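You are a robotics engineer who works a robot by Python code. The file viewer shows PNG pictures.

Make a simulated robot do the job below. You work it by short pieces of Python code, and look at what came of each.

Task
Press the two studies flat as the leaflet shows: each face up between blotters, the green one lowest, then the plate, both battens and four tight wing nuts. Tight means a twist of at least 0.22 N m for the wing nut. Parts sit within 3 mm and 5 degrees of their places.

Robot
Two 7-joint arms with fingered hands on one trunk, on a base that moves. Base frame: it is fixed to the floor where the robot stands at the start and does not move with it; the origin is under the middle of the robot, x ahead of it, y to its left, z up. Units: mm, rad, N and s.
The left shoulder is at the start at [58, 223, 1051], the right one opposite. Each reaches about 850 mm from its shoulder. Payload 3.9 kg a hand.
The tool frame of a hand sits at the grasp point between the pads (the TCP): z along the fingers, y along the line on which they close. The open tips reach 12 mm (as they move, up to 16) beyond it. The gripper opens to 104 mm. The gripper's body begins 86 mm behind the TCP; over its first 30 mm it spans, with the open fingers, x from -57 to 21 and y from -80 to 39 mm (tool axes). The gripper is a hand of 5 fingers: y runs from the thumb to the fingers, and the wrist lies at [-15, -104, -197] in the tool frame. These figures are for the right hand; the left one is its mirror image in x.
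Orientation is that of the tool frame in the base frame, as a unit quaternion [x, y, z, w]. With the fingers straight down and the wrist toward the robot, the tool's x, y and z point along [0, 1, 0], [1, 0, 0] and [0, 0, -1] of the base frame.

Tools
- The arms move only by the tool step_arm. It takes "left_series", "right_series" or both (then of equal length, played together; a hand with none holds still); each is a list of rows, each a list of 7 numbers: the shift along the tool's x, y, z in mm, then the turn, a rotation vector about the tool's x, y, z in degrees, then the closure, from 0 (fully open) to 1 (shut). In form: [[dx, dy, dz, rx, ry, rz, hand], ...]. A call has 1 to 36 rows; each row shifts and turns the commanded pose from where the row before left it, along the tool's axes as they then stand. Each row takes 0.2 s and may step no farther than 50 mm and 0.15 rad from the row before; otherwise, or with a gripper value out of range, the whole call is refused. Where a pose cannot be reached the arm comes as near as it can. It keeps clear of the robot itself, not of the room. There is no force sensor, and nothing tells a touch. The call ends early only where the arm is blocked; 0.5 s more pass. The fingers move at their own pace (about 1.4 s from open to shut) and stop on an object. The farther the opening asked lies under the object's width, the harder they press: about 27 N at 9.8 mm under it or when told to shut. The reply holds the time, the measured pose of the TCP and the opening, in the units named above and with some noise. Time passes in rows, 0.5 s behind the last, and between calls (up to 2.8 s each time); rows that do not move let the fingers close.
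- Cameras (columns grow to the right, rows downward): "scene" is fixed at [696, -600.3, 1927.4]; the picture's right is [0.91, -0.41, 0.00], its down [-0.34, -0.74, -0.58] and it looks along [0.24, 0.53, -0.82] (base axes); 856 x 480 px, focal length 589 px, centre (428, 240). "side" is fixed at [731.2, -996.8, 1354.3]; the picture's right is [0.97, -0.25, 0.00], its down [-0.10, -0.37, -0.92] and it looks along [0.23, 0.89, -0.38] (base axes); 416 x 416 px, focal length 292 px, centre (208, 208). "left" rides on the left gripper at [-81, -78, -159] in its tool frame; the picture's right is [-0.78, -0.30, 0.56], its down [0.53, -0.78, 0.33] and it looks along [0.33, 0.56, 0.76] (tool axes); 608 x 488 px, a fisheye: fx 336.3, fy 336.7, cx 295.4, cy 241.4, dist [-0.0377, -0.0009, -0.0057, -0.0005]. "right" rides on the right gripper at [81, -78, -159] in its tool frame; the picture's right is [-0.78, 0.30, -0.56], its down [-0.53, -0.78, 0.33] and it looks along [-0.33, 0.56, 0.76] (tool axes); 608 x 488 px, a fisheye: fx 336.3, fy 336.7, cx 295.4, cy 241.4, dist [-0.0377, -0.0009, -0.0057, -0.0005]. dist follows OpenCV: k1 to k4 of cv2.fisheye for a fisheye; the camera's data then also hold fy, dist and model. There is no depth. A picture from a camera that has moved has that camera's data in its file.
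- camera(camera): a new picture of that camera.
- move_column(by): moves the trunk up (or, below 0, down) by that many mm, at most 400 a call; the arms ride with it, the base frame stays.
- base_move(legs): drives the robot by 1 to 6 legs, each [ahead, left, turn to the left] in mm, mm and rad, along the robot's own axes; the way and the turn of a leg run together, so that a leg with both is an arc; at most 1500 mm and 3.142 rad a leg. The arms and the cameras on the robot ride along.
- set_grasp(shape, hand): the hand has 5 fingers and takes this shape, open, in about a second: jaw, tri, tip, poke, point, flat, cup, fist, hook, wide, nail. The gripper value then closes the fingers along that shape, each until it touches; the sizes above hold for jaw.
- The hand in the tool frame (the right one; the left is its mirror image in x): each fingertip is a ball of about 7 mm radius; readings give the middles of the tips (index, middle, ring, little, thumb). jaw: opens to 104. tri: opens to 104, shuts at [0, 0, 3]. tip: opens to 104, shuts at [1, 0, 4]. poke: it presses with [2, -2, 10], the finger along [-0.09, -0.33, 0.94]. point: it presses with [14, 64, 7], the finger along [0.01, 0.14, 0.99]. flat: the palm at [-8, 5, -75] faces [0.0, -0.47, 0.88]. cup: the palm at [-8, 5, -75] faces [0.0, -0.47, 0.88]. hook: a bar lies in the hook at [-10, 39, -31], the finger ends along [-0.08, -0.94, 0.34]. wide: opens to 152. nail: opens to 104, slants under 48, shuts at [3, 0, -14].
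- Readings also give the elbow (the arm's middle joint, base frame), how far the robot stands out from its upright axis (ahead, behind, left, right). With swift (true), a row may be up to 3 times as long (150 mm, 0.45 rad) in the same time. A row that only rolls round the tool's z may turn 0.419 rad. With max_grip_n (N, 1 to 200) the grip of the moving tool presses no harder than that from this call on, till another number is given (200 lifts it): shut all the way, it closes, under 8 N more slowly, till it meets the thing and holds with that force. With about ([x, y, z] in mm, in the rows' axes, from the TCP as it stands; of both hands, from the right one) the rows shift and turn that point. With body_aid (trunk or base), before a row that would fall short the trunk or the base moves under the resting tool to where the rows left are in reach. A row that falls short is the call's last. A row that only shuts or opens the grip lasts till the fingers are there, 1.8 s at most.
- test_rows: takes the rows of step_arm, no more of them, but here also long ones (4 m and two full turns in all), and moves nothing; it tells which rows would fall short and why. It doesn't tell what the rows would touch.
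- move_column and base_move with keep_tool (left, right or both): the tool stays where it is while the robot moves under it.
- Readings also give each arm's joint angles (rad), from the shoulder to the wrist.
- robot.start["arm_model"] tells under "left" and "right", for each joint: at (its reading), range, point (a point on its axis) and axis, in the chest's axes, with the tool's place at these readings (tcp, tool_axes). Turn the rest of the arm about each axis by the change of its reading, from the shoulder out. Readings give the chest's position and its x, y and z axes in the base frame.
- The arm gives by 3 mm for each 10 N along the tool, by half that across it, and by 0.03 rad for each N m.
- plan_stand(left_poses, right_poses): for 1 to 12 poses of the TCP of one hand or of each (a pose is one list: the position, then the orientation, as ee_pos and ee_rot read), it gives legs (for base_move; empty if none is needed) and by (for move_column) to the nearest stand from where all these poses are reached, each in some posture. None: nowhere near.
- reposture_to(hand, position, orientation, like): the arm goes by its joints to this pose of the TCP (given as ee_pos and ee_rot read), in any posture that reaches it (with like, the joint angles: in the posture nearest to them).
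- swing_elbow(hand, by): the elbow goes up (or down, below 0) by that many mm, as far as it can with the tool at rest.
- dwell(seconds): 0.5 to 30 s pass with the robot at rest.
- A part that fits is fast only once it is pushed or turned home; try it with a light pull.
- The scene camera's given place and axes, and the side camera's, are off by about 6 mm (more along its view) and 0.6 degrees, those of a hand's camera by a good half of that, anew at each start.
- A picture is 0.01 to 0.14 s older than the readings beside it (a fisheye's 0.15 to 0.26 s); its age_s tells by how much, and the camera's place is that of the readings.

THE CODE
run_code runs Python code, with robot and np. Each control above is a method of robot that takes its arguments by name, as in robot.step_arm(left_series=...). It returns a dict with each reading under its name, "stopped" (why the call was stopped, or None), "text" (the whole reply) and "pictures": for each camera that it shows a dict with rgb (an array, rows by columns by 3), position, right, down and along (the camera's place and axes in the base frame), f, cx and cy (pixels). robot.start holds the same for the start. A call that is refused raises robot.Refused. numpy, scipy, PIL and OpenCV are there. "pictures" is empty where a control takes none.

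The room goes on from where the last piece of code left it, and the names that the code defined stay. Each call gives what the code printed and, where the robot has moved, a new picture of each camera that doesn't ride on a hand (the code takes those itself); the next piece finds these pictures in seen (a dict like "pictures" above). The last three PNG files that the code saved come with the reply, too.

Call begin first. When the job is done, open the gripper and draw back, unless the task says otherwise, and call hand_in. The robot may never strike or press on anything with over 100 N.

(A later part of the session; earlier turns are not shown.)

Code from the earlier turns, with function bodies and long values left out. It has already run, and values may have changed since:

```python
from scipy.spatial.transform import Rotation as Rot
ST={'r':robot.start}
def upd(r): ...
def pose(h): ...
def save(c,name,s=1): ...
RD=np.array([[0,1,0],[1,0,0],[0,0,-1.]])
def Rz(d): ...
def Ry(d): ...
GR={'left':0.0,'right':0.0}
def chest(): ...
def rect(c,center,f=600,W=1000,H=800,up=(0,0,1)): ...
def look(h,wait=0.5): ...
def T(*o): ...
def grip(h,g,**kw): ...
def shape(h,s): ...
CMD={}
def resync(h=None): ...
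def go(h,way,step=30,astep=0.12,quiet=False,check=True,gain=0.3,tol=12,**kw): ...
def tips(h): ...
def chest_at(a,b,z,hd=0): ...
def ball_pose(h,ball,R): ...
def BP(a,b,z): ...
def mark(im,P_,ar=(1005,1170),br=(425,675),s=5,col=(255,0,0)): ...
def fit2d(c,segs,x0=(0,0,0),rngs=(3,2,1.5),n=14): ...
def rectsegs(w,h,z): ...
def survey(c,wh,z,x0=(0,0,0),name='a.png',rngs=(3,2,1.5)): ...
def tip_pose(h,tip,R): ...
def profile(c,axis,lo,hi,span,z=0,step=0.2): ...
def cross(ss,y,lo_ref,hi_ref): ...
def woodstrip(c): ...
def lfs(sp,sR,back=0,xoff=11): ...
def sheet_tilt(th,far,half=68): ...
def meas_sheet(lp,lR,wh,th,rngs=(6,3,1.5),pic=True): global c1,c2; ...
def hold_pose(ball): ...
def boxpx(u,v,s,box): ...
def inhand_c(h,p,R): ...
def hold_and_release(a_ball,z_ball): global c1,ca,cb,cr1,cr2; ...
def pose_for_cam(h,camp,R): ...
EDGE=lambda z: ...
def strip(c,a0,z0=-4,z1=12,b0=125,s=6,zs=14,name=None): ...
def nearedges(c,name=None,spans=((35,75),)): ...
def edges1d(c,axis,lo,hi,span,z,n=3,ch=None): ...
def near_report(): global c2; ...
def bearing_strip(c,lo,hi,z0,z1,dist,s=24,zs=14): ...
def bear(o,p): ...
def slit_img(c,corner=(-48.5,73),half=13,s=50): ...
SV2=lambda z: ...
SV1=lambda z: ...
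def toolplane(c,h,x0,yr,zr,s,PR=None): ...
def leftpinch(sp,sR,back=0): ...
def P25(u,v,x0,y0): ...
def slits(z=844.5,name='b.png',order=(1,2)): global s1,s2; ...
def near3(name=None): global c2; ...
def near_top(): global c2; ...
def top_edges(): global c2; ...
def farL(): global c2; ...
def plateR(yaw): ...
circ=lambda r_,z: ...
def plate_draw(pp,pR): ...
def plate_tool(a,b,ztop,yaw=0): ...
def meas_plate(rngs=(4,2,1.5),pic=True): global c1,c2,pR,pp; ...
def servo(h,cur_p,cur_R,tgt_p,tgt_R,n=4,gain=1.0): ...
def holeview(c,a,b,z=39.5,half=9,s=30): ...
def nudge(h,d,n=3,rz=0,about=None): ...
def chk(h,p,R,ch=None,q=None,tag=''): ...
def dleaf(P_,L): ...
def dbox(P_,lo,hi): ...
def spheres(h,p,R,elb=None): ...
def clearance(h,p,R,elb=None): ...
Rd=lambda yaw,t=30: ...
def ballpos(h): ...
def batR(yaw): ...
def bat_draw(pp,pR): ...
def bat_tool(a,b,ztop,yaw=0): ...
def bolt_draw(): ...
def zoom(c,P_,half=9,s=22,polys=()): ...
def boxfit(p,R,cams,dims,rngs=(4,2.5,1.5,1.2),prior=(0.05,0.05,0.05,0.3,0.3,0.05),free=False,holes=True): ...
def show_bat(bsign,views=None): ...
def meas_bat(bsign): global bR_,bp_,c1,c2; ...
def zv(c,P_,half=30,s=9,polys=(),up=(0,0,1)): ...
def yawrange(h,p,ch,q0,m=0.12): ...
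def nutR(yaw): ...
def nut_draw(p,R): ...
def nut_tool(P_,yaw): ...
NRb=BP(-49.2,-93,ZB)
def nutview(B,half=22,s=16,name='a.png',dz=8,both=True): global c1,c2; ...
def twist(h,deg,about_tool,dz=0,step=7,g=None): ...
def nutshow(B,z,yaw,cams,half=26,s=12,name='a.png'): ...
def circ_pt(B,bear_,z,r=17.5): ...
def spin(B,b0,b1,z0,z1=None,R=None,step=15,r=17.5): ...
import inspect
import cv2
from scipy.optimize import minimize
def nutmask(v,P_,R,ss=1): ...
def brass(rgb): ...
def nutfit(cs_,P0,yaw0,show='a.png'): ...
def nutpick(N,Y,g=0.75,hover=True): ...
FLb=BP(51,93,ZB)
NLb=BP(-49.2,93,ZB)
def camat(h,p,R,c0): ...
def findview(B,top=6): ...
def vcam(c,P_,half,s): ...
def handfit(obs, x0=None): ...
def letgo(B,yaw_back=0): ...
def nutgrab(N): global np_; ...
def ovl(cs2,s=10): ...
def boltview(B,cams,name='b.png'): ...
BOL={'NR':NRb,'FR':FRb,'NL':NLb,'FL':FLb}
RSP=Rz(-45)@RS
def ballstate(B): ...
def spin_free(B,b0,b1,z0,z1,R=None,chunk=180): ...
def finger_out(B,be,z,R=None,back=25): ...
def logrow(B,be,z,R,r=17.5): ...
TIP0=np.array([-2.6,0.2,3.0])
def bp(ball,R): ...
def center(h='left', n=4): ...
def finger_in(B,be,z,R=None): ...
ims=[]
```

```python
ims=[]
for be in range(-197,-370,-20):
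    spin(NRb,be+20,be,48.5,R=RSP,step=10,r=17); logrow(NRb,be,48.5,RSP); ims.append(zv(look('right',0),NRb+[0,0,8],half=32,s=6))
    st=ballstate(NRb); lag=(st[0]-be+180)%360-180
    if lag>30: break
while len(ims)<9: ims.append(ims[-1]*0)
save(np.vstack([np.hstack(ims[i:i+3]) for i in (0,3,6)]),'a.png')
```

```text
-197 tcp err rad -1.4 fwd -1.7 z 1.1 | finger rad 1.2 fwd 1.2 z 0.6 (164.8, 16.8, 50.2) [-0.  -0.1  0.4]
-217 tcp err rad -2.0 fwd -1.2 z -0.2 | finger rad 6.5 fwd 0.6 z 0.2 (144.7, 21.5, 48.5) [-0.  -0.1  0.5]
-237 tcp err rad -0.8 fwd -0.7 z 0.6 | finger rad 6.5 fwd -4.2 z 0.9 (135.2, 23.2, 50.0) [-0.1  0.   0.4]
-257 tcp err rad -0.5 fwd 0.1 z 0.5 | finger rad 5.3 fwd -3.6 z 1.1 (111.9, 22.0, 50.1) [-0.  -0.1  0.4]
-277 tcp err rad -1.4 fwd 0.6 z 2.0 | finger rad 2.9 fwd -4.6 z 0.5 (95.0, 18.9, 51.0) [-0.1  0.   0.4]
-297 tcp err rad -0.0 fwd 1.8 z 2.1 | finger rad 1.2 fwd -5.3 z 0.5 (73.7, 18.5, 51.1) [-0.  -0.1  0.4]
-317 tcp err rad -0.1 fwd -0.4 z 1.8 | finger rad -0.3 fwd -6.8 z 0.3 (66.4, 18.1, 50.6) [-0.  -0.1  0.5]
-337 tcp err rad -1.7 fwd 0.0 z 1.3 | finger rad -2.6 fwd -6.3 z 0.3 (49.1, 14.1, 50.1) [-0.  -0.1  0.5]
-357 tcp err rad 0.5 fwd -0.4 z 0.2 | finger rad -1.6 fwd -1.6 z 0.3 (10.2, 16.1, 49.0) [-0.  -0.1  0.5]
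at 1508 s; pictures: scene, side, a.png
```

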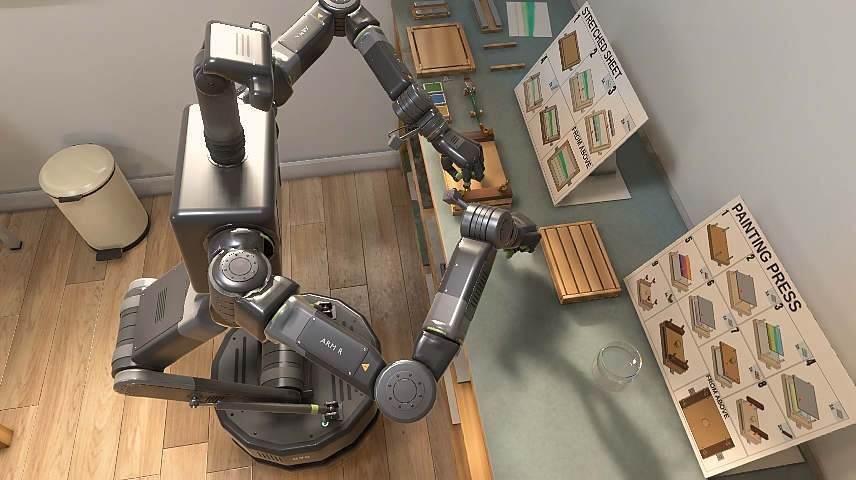

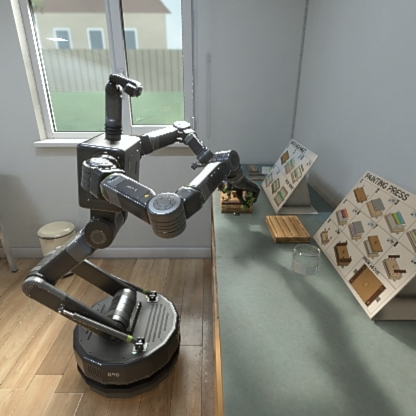

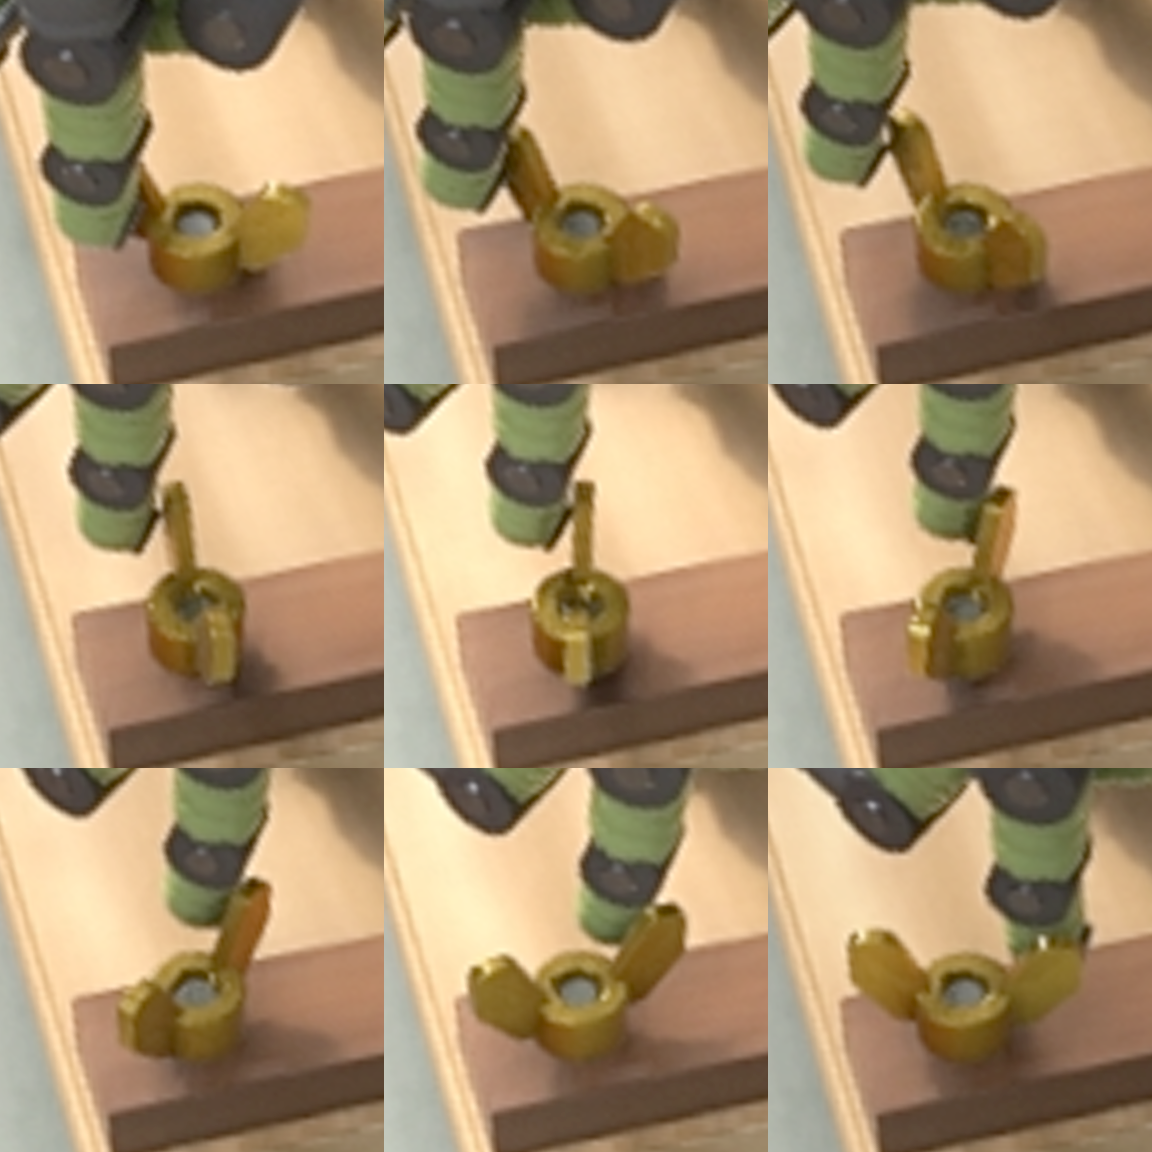

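```python
finger_out(NRb,-357,48.5,back=40)
c1=look('right'); c2=look('left',0); nutshow(NRb,33.5,-22-90,[c1,c2],name='b.png')
def spin_free(B,b0,b1,z0,z1,R=None,chunk=120,r=16.8):
    R=RSP if R is None else R; n=int(np.ceil(abs(b1-b0)/chunk))
    for k in range(n):
        s,e=b0+(b1-b0)*k/n,b0+(b1-b0)*(k+1)/n
        spin(B,s,e,z0+(z1-z0)*k/n,z0+(z1-z0)*(k+1)/n,R=R,r=r); logrow(B,e,0,R); st=ballstate(B); lag=(st[0]-e+180)%360-180
        if lag>40 or np.linalg.norm(pose('left')[0]-CMD['left'][0])>5: print('LAG'); return e
    return b1
go('left',[bp(circ_pt(FLb,47,100),RSP)])
go('right',[([1130,360,945],Rz(40)@RD),([1199,430,930],Rz(45)@RD)])
finger_in(FLb,47,51)
e=spin_free(FLb,47,-13-720,51,48.5)
finger_out(FLb,e,48.5,back=40)
c1=look('right'); c2=look('left',0); nutshow(FLb,34,e-25-90,[c1,c2])
```

```text
left at [1150.4  658.6  942.9] err [-1.   0.5  0.6] aerr [-0.1  0.   0.4] open 0.0
right at [1193.8  423.5  927.9] err [-5.2 -6.5 -2.1] aerr [ 0.1  0.1 -0.3] open 0.0
in (43.9, 16.7, 50.6) [ 0.4 -0.8  0.6]
-64 tcp err rad -0.1 fwd 0.2 z 0.4 | finger rad 1.7 fwd -1.5 z 0.4 (-60.7, 18.5, 51.4) [-0.2 -0.2 -0.1]
-176 tcp err rad 1.9 fwd -1.1 z 1.1 | finger rad -0.5 fwd 1.6 z -0.7 (-177.6, 18.3, 50.7) [-0.1 -0.  -0.3]
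-287 tcp err rad -0.3 fwd -1.7 z 0.7 | finger rad 0.0 fwd 0.6 z -0.1 (76.6, 16.6, 50.5) [-0.2 -0.  -0.1]
-399 tcp err rad -0.4 fwd -3.2 z 1.9 | finger rad -4.5 fwd 0.0 z -0.2 (-23.6, 12.3, 51.3) [-0.2 -0.2  0. ]
-510 tcp err rad 1.4 fwd -1.0 z 0.5 | finger rad 2.8 fwd 7.8 z 0.1 (-168.1, 22.1, 49.9) [-0.2 -0.2 -0.2]
-622 tcp err rad 4.0 fwd 0.4 z 1.3 | finger rad 5.0 fwd -4.6 z 0.3 (107.6, 26.1, 50.5) [-0. -0. -0.]
-733 tcp err rad -0.6 fwd -2.3 z 1.4 | finger rad -7.2 fwd -2.3 z 0.9 (14.0, 10.2, 50.9) [-0.2 -0.2 -0.4]
at 1536 s; pictures: scene, side, b.png, a.png
```

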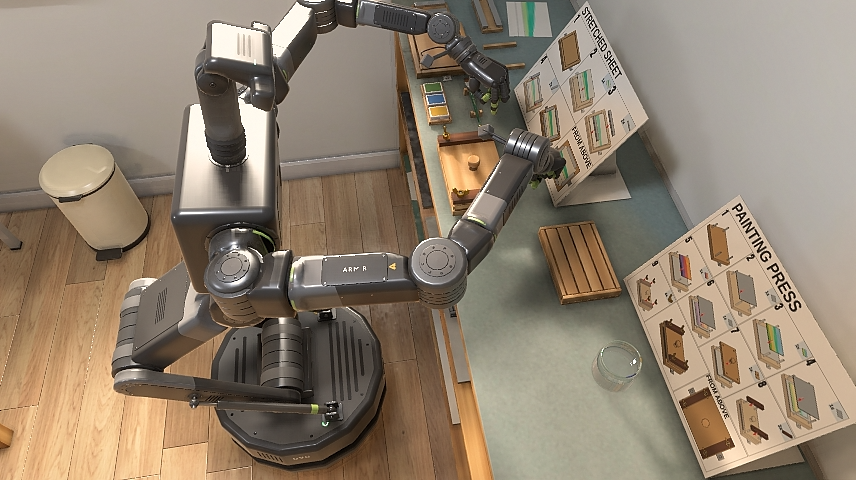

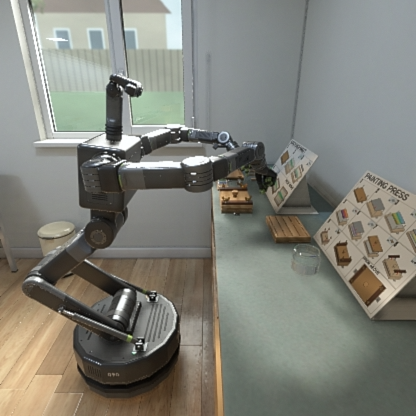

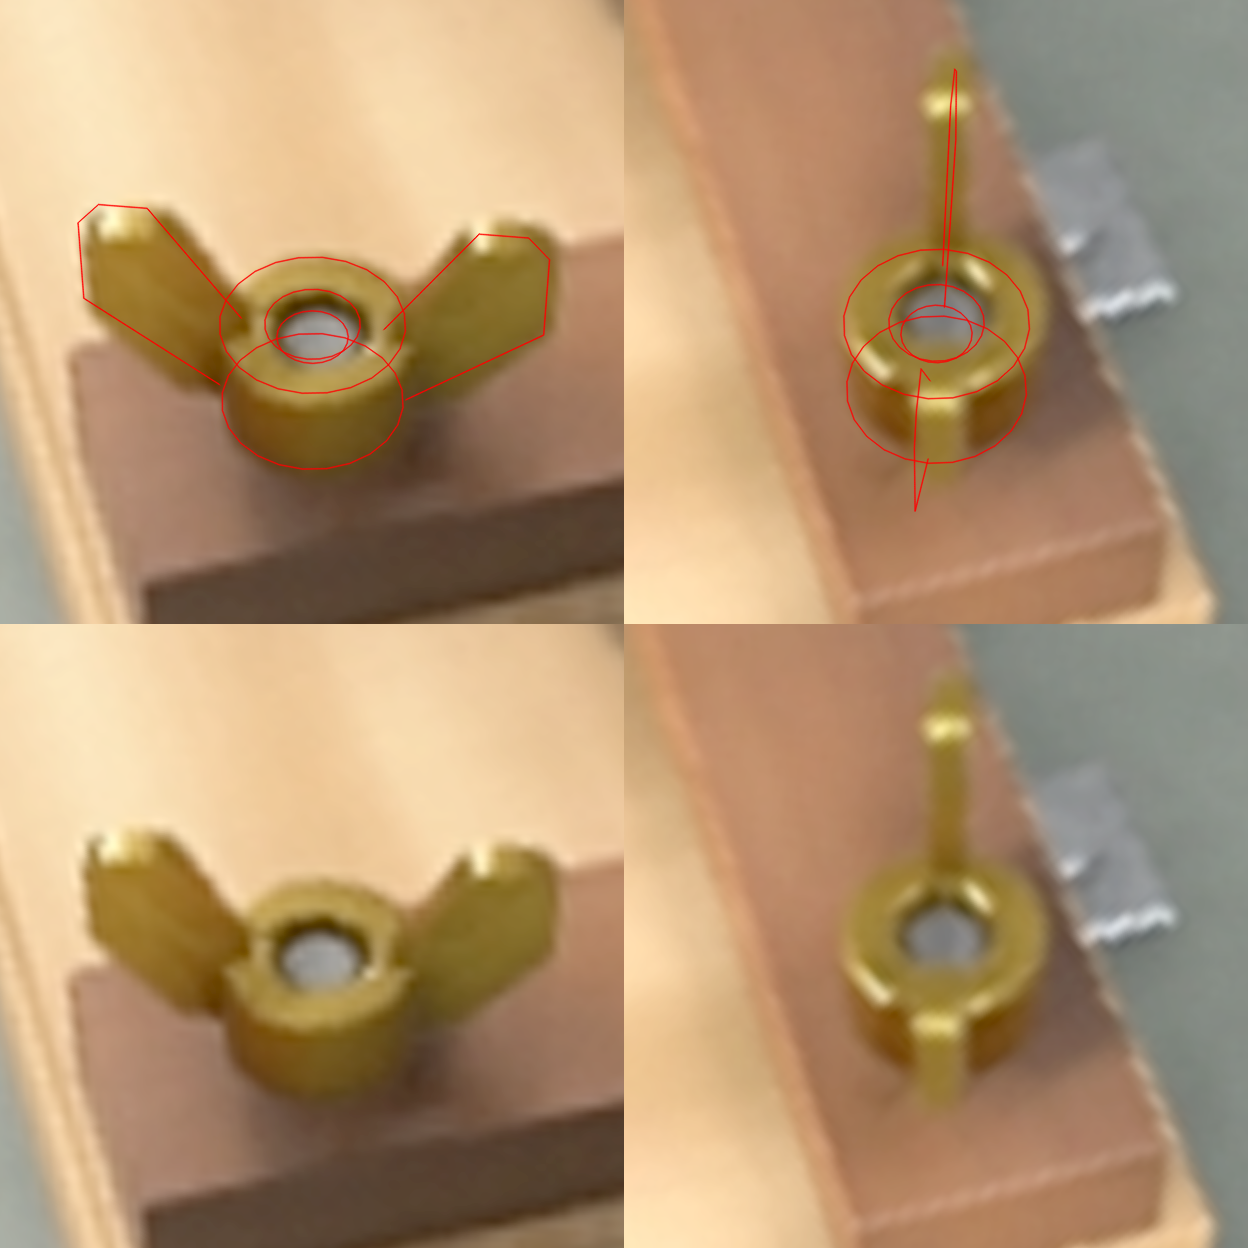

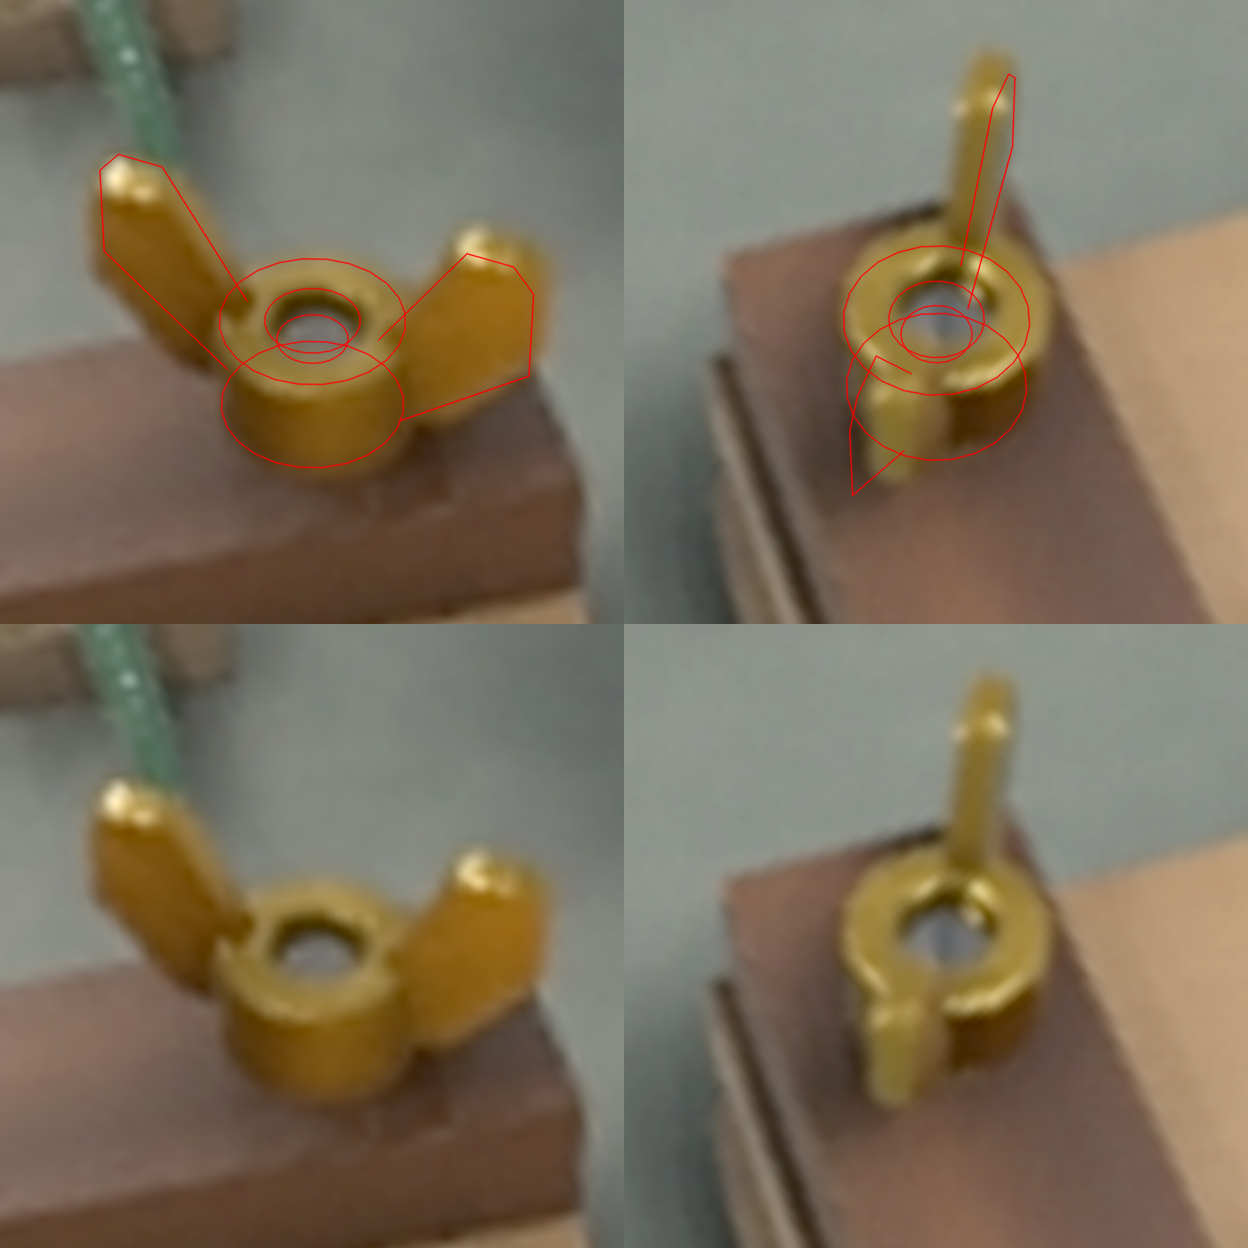

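```python
go('right',[([1099,430,935],Rz(45)@RD)])
go('left',[bp(circ_pt(NLb,9,100),RSP)])
finger_in(NLb,9,51)
e=spin_free(NLb,9,-55-720,51,48.5)
finger_out(NLb,e,48.5,back=40)
c1=look('right'); c2=look('left',0); nutshow(NLb,34,e-25-90,[c1,c2])
```

```text
right at [1094.5  425.6  935.4] err [-4.5 -4.4  0.4] aerr [ 0.1  0.1 -0.3] open 0.0
left at [1057.   646.8  943.5] err [ 0.5 -0.3  1.2] aerr [-0.2 -0.1 -0.4] open 0.0
in (10.5, 18.6, 51.2) [-1.7 -0.4  0.1]
-103 tcp err rad 0.8 fwd -1.0 z -0.3 | finger rad -0.0 fwd -0.6 z 0.2 (-97.9, 17.7, 50.5) [ 0.2 -0.   0.1]
-215 tcp err rad 0.8 fwd 0.1 z -0.8 | finger rad 2.0 fwd 0.1 z -0.4 (144.3, 19.6, 49.0) [0.3 0.  0. ]
-327 tcp err rad 1.4 fwd -3.3 z 0.3 | finger rad 2.7 fwd 4.5 z 0.5 (30.0, 20.9, 50.7) [0.3 0.  0. ]
-439 tcp err rad -1.3 fwd -1.8 z 0.9 | finger rad 3.1 fwd -4.2 z 0.5 (-61.3, 19.6, 51.0) [ 0.2 -0.2  0.2]
-551 tcp err rad 0.7 fwd -1.4 z -0.3 | finger rad -1.7 fwd -1.4 z 0.6 (179.0, 16.0, 49.5) [ 0.2  0.1 -0. ]
-663 tcp err rad 1.2 fwd -1.8 z 0.1 | finger rad 1.4 fwd 2.3 z -0.4 (55.7, 19.4, 48.6) [ 0.3 -0.   0. ]
-775 tcp err rad -1.0 fwd -1.4 z 0.7 | finger rad 4.2 fwd -1.6 z 0.3 (-46.7, 20.3, 49.6) [ 0.3 -0.   0. ]
at 1559 s; pictures: scene, side, a.png
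```

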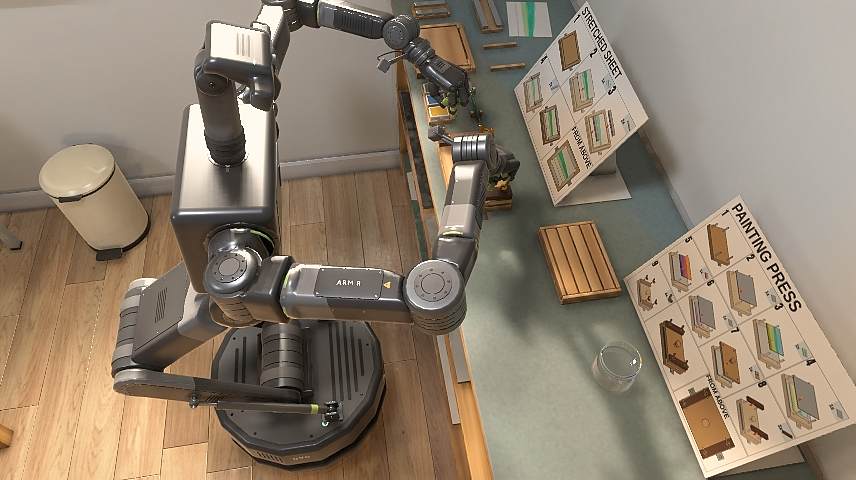

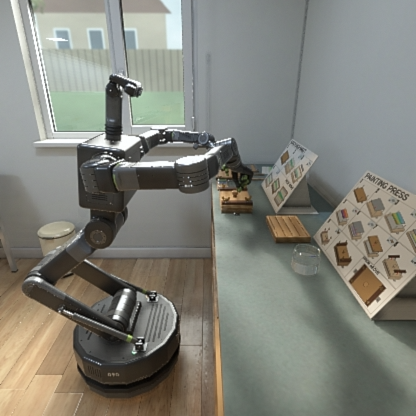

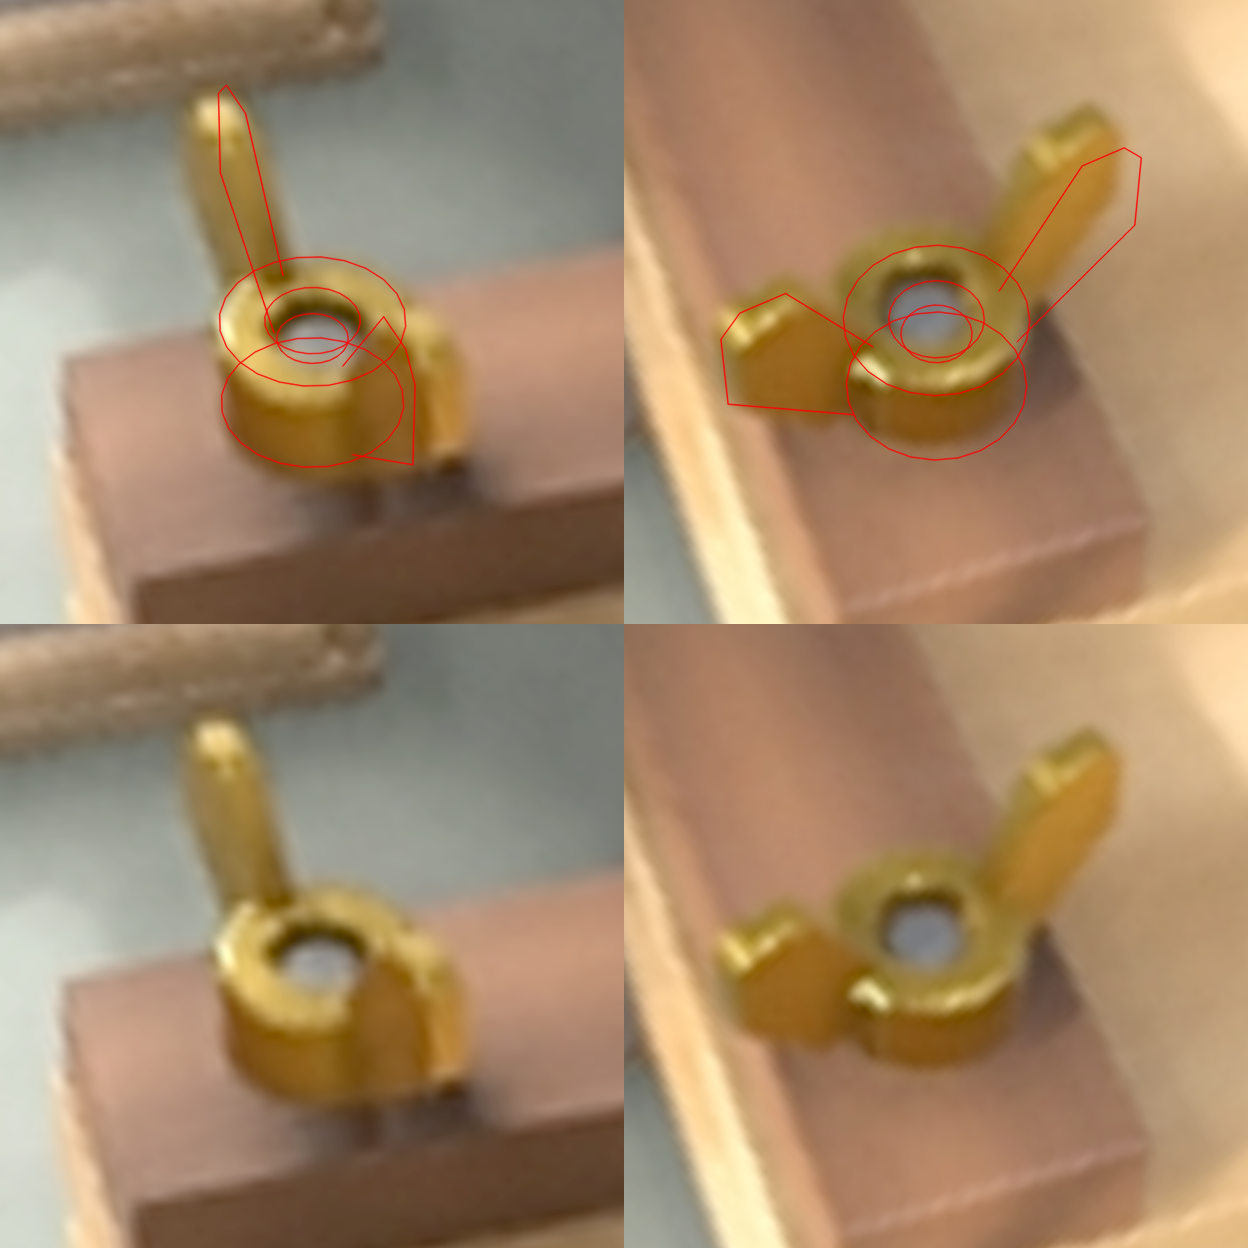

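```python
go('right',[([1080,300,960],Rz(30)@RD),([1030,130,980],Rz(10)@RD)]); resync('right')
go('left',[([1100,520,970],Rz(-20)@RD)])
shape('left','tri'); grip('left',0.66)
W={'NR':-24.,'FL':-33.,'NL':-73.,'FR':32.}; TURN={'NR':2.81,'FL':2.34,'NL':2.39,'FR':2.2}
q0=np.array(ST['r']['left_joint angles'])
for k,B in BOL.items(): print(k,yawrange('left',np.array([B[0],B[1],886.]),chest(),q0),W[k]-90,W[k]+90)
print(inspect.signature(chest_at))
for a_,b_ in ((590,380),(590,330),(600,300)):
    print(a_,b_,[(k,yawrange('left',np.array([B[0],B[1],886.]),chest_at(a_,b_,1082,0),q0)) for k,B in BOL.items()])
```

```text
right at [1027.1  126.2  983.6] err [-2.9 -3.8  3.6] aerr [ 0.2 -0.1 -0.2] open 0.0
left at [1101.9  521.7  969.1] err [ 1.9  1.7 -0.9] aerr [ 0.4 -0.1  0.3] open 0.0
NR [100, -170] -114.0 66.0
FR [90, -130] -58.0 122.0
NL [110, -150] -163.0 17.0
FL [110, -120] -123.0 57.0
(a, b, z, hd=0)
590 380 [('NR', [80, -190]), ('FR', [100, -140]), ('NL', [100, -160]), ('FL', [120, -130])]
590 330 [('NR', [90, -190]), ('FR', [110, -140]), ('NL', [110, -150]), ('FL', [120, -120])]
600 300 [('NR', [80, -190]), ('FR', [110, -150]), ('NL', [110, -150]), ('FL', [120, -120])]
at 1568 s; pictures: scene, side
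```

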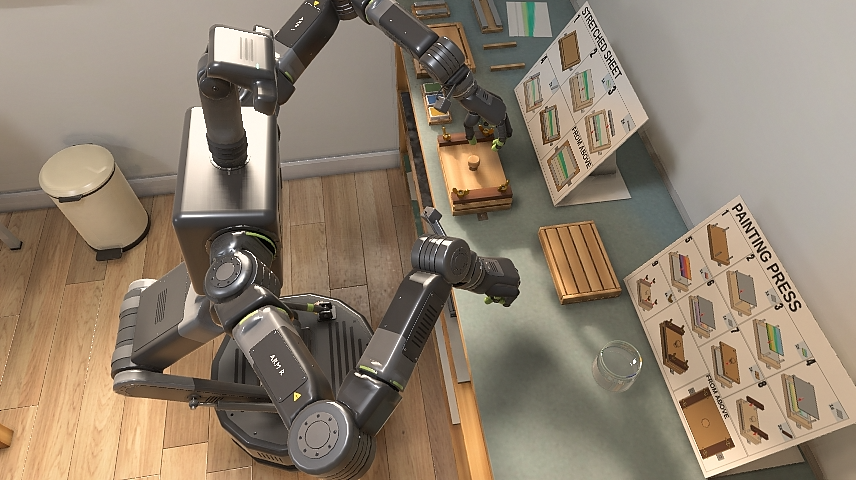

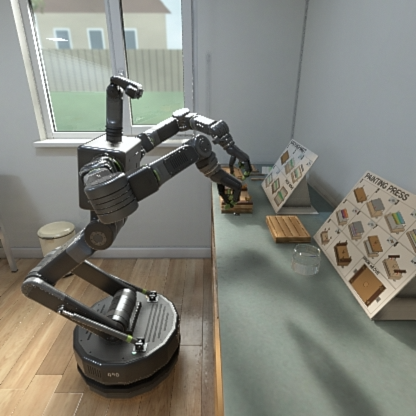

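```python
def hyaw():
    R=CMD['left'][1]; return float(np.degrees(np.arctan2(R[1,1],R[0,1])))
def RGy(y): return Rz(y)@Ry(-1.5)@RD
def nut_on(k,yaw,F=10,z=886.8,g=0.68):
    B=BOL[k]; p,R=CMD['left']; y0=hyaw()
    if y0>150: y0-=360
    tgt=np.array([B[0],B[1],928.]); n=max(2,int(np.ceil(abs(yaw-y0)/8)),int(np.linalg.norm(tgt-p)/30)+1)
    assert p[2]>920
    go('left',[(p+(tgt-p)*i/n,RGy(y0+(yaw-y0)*i/n),g,1) for i in range(1,n+1)],gain=0,quiet=True,astep=0.15)
    e=center(); go('left',[(np.array([B[0],B[1],z]),RGy(yaw),g,4)],gain=0,quiet=True)
    print('on',k,pose('left')[0]-[B[0],B[1],z],e)
    if F: grip('left',1.0,max_grip_n=F)
def tlog(tag=''):
    pm,Rm=pose('left'); pc,Rc=CMD['left']; t=tips('left')
    print(tag,'yaw %.0f'%hyaw(),'err',pm-pc,'ae',np.round(np.degrees(Rot.from_matrix(Rm@Rc.T).as_rotvec()),2).tolist(),'open',ST['r']['left_opening'],t[[0,1,4]].tolist())
def handim(k,half=26,s=7):
    c=look('left',0); pm,Rm=pose('left'); return zv(c,BOL[k]+[0,0,3],half=half,s=s,polys=nut_draw(np.array([*BOL[k][:2],873.]),nutR(hyaw()))[3:])
def grid(ims,n=4,name='a.png'):
    ims=list(ims)
    while len(ims)%n: ims.append(ims[0]*0)
    save(np.vstack([np.hstack(ims[i:i+n]) for i in range(0,len(ims),n)]),name)
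nut_on('FR',-58,F=0); ims=[handim('FR')]; tlog('open'); grip('left',1.0,max_grip_n=8); tlog('shut'); ims.append(handim('FR'))
for i in range(3):
    twist('left',-22,[0,0,11],dz=-0.07); tlog(); ims.append(handim('FR'))
grip('left',0.68); tlog('open'); ims.append(handim('FR')); grid(ims,3)
```

```text
on FR [ 1.5  2.6 -0.3] [-0.3 -0.3  0.2]
open yaw -58 err [ 1.5  2.6 -0.3] ae [0.31, 0.13, 0.01] open 33.5 [[-8.8, 23.8, 3.0], [8.8, 23.6, 4.4], [-0.4, -25.5, 3.3]]
shut yaw -58 err [ 1.3  1.8 -0.1] ae [0.31, 0.13, 0.01] open 7.9 [[-8.7, 11.9, 4.4], [8.1, 9.9, 3.4], [0.8, -12.9, 2.3]]
 yaw -80 err [ 1.3  1.2 -0.5] ae [0.25, -0.01, 0.17] open 9.0 [[-8.6, 11.0, 3.7], [8.8, 8.6, 3.5], [-2.0, -11.8, 2.5]]
 yaw -102 err [ 0.2  0.4 -1.8] ae [-0.03, -0.01, 0.28] open 8.4 [[-8.6, 11.0, 3.7], [8.9, 8.7, 3.6], [0.0, -13.7, 2.9]]
 yaw -124 err [ 0.3  0.4 -1.7] ae [0.02, 0.18, 0.17] open 8.4 [[-8.6, 11.0, 3.7], [8.9, 8.7, 3.6], [0.0, -13.7, 2.9]]
open yaw -124 err [-0.1  0.9 -1.8] ae [0.13, 0.16, 0.17] open 33.3 [[-9.1, 22.8, 4.3], [8.2, 24.3, 3.4], [0.2, -24.9, 4.2]]
at 1580 s; pictures: scene, side, a.png
```

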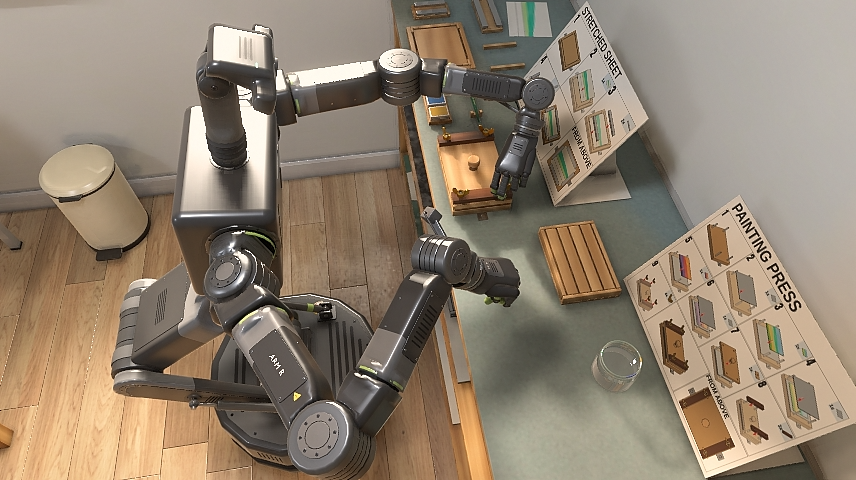

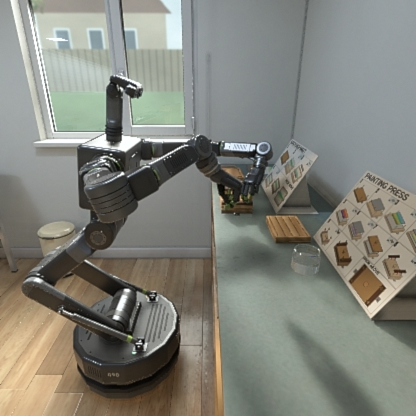

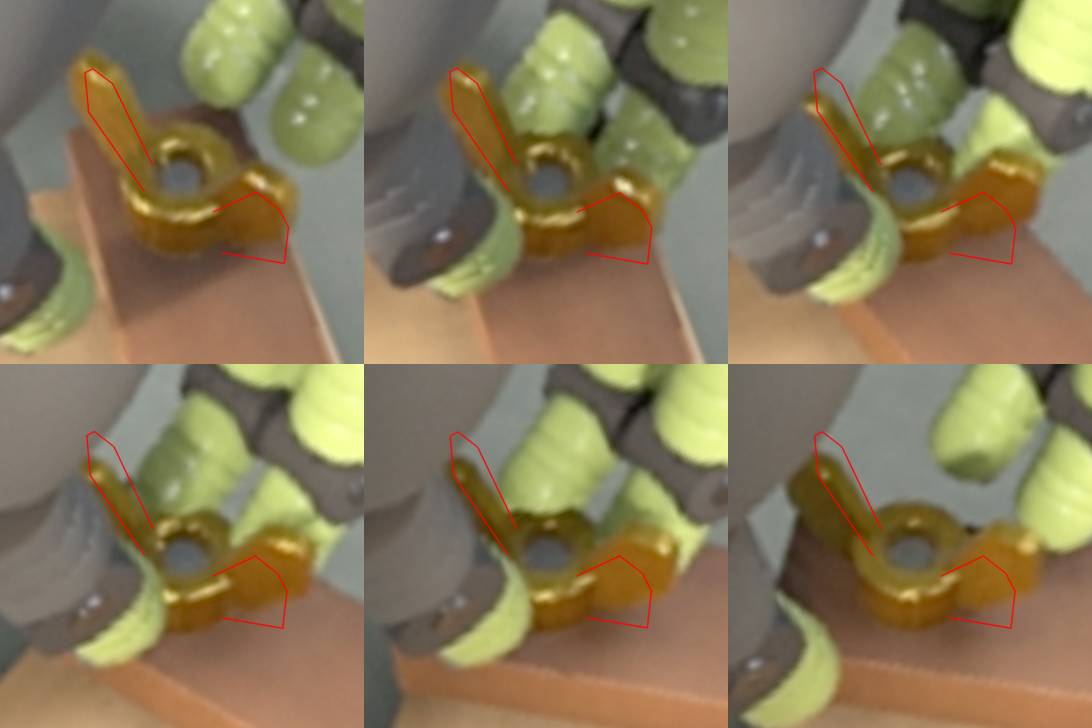

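```python
def brass2(rgb):
    f=rgb.astype(float); s=(f[...,0]-f[...,2])/(f[...,0]+f[...,2]+8); g=(f[...,0]-f[...,1])/(f[...,0]+f[...,1]+8)
    return np.clip((s-0.45)/0.15,0,1)*np.clip((g+0.01)/0.03,0,1)*np.clip((0.30-g)/0.05,0,1)
def nutang(c,k,y0,z=872.7,w=0.25,tries=(0,15,-15)):
    P0=np.array([*BOL[k][:2],z]); d=np.linalg.norm(np.array(c['position'])-P0); v=rect(c,P0+[0,0,10],f=4*d,W=224,H=224); m=brass2(v['rgb'])
    def cost(x):
        M=cv2.GaussianBlur(nutmask(v,P0+[x[0],x[1],0],nutR(x[2])),(0,0),1.5)
        return (m*(1-M)).sum()+w*(M*(1-m)).sum()+3*(x[0]**2+x[1]**2)
    best=None
    for dy in tries:
        x0=np.array([0,0,y0+dy]); r=minimize(cost,x0,method='Nelder-Mead',options=dict(initial_simplex=np.vstack([x0,x0+np.diag([1.5,1.5,8])]),xatol=0.05,fatol=0.5))
        if best is None or r.fun<best.fun: best=r
    x=best.x; im=zv(c,P0+[0,0,10],half=26,s=7,polys=nut_draw(P0+[x[0],x[1],0],nutR(x[2]))[2:])
    return float(x[2]),im
def meas(k,ims,tag='',lag=15,wait=0):
    c=look('left',wait); y,im=nutang(c,k,hyaw()+lag); ims.append(im); tlog('%s nut %.1f lag %.1f |'%(tag,y,y-hyaw())); return y
ims=[]; y=meas('FR',ims)
def nut_off():
    grip('left',0.68); nudge('left',[0,0,40],n=3)
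nut_off()
nut_on('FR',y+180-10,F=8); meas('FR',ims,lag=10)
for i in range(6):
    twist('left',-30,[0,0,11],dz=-0.1); y=meas('FR',ims)
    if y-hyaw()>28: break
grid(ims,4)
```

```text
nut -106.2 lag 17.8 | yaw -124 err [-0.1  0.9 -1.8] ae [0.13, 0.16, 0.17] open 33.3 [[-9.1, 22.8, 4.3], [8.2, 24.3, 3.4], [0.2, -24.9, 4.2]]
on FR [-0.9  1.6  0.1] [1.  1.6 0.6]
 nut 70.3 lag 6.5 | yaw 64 err [-1.1  1.6  0.1] ae [0.09, 0.06, -0.15] open 10.1 [[-9.3, 10.5, 4.1], [8.2, 9.4, 3.9], [0.0, -13.6, 2.4]]
 nut 55.8 lag 22.0 | yaw 34 err [-1.1  1.7  0.2] ae [0.28, -0.03, 0.13] open 8.7 [[-8.7, 11.7, 3.8], [9.2, 7.5, 4.3], [-2.0, -13.4, 3.6]]
 nut 22.9 lag 19.1 | yaw 4 err [0.1 0.3 0.4] ae [0.39, 0.02, 0.05] open 10.0 [[-9.0, 10.5, 3.7], [9.5, 9.2, 3.8], [0.0, -14.1, 2.9]]
 nut -5.5 lag 20.8 | yaw -26 err [0.7 1.1 1.7] ae [0.21, 0.09, -0.0] open 10.2 [[-9.0, 10.5, 3.7], [9.5, 9.2, 3.8], [-0.5, -14.2, 2.3]]
 nut -37.6 lag 18.6 | yaw -56 err [0.7 0.1 1.3] ae [-0.17, -0.19, -0.26] open 7.9 [[-9.0, 10.5, 3.7], [9.5, 9.2, 3.8], [0.7, -13.0, 2.3]]
 nut -66.7 lag 19.5 | yaw -86 err [ 0.4 -0.8  1.7] ae [-0.39, -0.45, -0.03] open 9.0 [[-9.4, 10.3, 4.4], [9.5, 9.2, 3.8], [0.7, -13.0, 2.3]]
 nut -97.4 lag 18.8 | yaw -116 err [ 0.2 -1.6  1.5] ae [-0.21, -0.05, -0.25] open 8.6 [[-9.4, 10.3, 4.4], [9.5, 7.8, 3.8], [-0.3, -14.1, 3.4]]
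at 1604 s; pictures: scene, side, a.png
```

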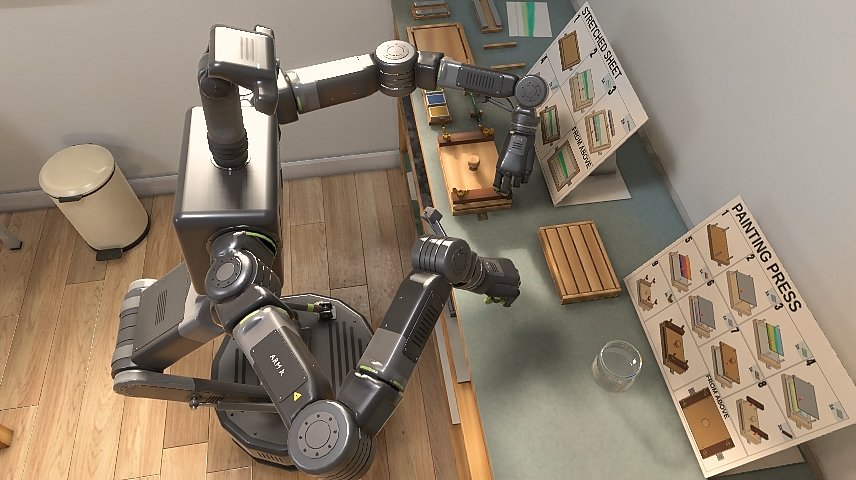

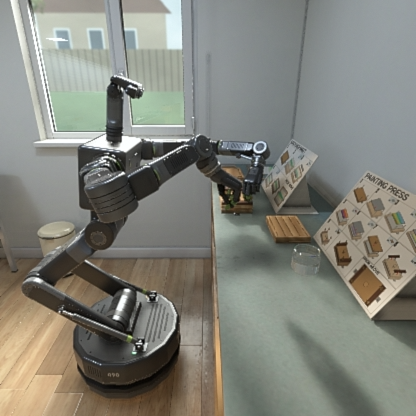

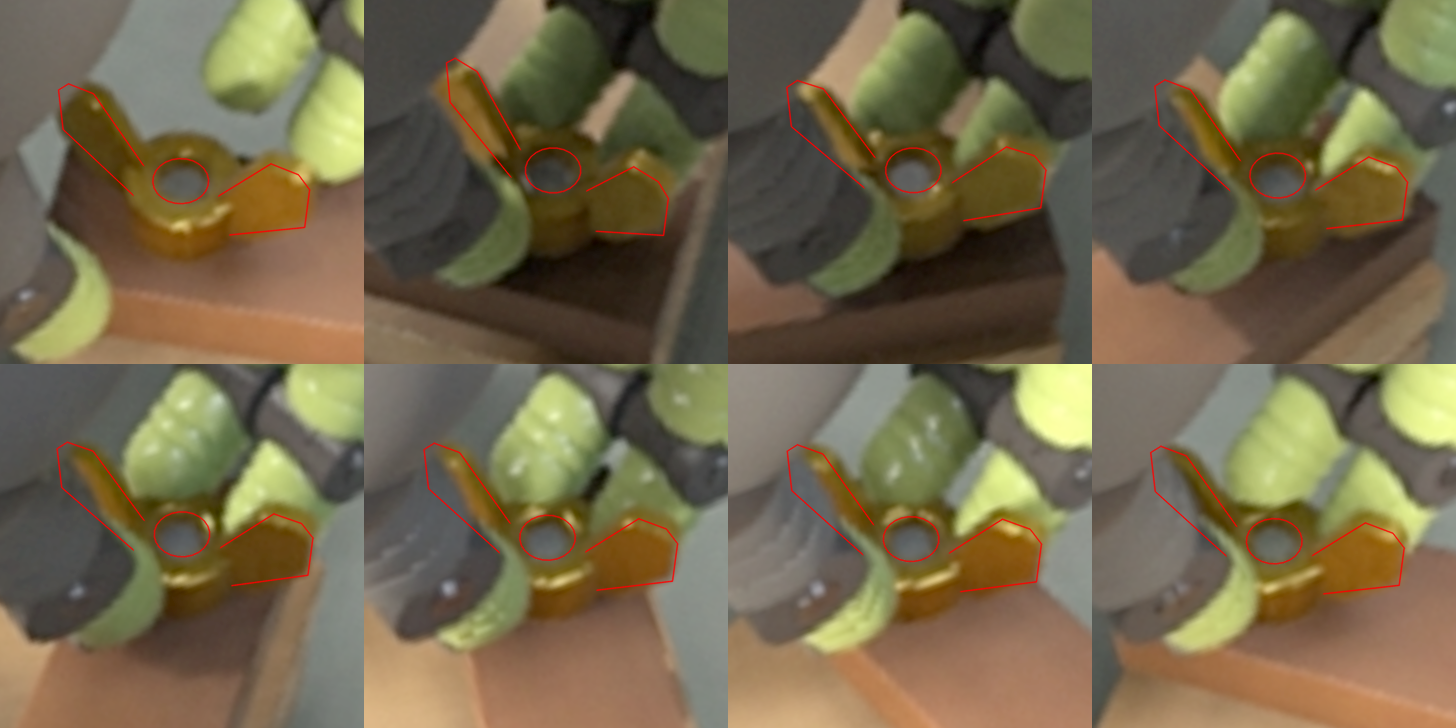

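```python
NY={'FR':y,'NR':-114.,'FL':-123.,'NL':-163.}; TURN['FR']=2.82
RNG={'NR':(95,-165),'FR':(88,-127),'NL':(100,-147),'FL':(100,-117)}
def start_yaw(k,off=10):
    y=NY[k]-off
    while y+180<=RNG[k][0]: y+=180
    while y>RNG[k][0]: y-=180
    return y
def stroke(k,deg,F=8,step=30,maxlag=27,ims=None,off=True,z=886.8):
    ims=[] if ims is None else ims
    nut_on(k,start_yaw(k),F=F,z=z); y0=meas(k,ims,k,lag=10); yb=NY[k]+round((y0-NY[k])/180)*180; y=y0
    end=max(RNG[k][1],yb-19-deg)
    while hyaw()>end+1:
        d=min(step,hyaw()-end); twist('left',-d,[0,0,11],dz=-d/360*1.25); y=meas(k,ims,k,lag=20)
        if y-hyaw()>maxlag: print('resists'); break
    NY[k]=y; TURN[k]+=(yb-y)/360; print(k,'turns %.2f'%TURN[k],'yaw',round(y,1))
    if off: nut_off()
    return ims
nut_off()
ims=stroke('FL',170,step=45); ims=stroke('NL',150,step=45,ims=ims); grid(ims,4)
```

```text
on FL [1.3 1.  1. ] [-1.3 -1.4  0.8]
FL nut 56.3 lag 9.3 | yaw 47 err [1.4 0.5 1.5] ae [0.07, 0.02, 0.36] open 8.7 [[-9.2, 7.9, 4.2], [7.4, 8.7, 4.3], [0.6, -15.6, 3.6]]
FL nut 15.7 lag 13.7 | yaw 2 err [-0.4 -0.5 -0.2] ae [0.05, 0.29, -0.14] open 8.7 [[-8.9, 9.4, 4.0], [9.6, 7.4, 3.4], [-1.4, -14.9, 2.9]]
FL nut -25.8 lag 17.2 | yaw -43 err [ 2.2 -1.9  1.9] ae [-0.12, -0.12, 0.04] open 9.3 [[-8.9, 9.4, 4.0], [9.6, 7.4, 3.4], [1.3, -13.8, 2.6]]
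FL nut -70.3 lag 17.7 | yaw -88 err [ 1.8 -2.6  2.1] ae [-0.24, 0.02, -0.0] open 8.8 [[-9.2, 8.7, 5.4], [9.6, 7.4, 3.4], [1.3, -13.8, 2.6]]
FL nut -97.8 lag 19.2 | yaw -117 err [ 0.4 -2.7  2. ] ae [-0.05, 0.38, -0.11] open 8.7 [[-8.9, 10.4, 5.3], [9.6, 7.4, 3.4], [-1.1, -14.5, 1.8]]
FL turns 2.77 yaw -97.8
on NL [0.4 0.9 1.6] [ 0.9 -1.2  0.6]
NL nut 13.6 lag 6.6 | yaw 7 err [0.7 0.8 1.4] ae [-0.09, 0.19, 0.07] open 12.1 [[-8.4, 11.1, 5.2], [8.6, 10.4, 2.9], [-0.1, -13.3, 2.1]]
NL nut -20.8 lag 17.2 | yaw -38 err [0.2 0.9 1.1] ae [0.12, -0.31, 0.08] open 7.8 [[-8.3, 11.6, 4.3], [8.4, 9.3, 4.2], [0.1, -12.7, 3.1]]
NL nut -65.7 lag 17.3 | yaw -83 err [0.7 0.8 1.5] ae [0.0, 0.01, -0.16] open 7.1 [[-8.3, 11.6, 4.3], [8.4, 9.3, 4.2], [0.6, -12.8, 2.5]]
NL nut -113.4 lag 14.6 | yaw -128 err [ 0.3 -1.   0.7] ae [-0.39, -0.02, -0.23] open 6.0 [[-8.9, 9.4, 3.3], [8.2, 9.1, 3.7], [0.6, -12.8, 2.5]]
NL nut -130.9 lag 16.1 | yaw -147 err [-0.1 -1.3  0.6] ae [-0.48, -0.15, -0.33] open 6.8 [[-8.9, 9.4, 3.3], [8.2, 9.1, 3.7], [1.4, -13.8, 3.2]]
NL turns 2.80 yaw -130.9
at 1647 s; pictures: scene, side, a.png
```

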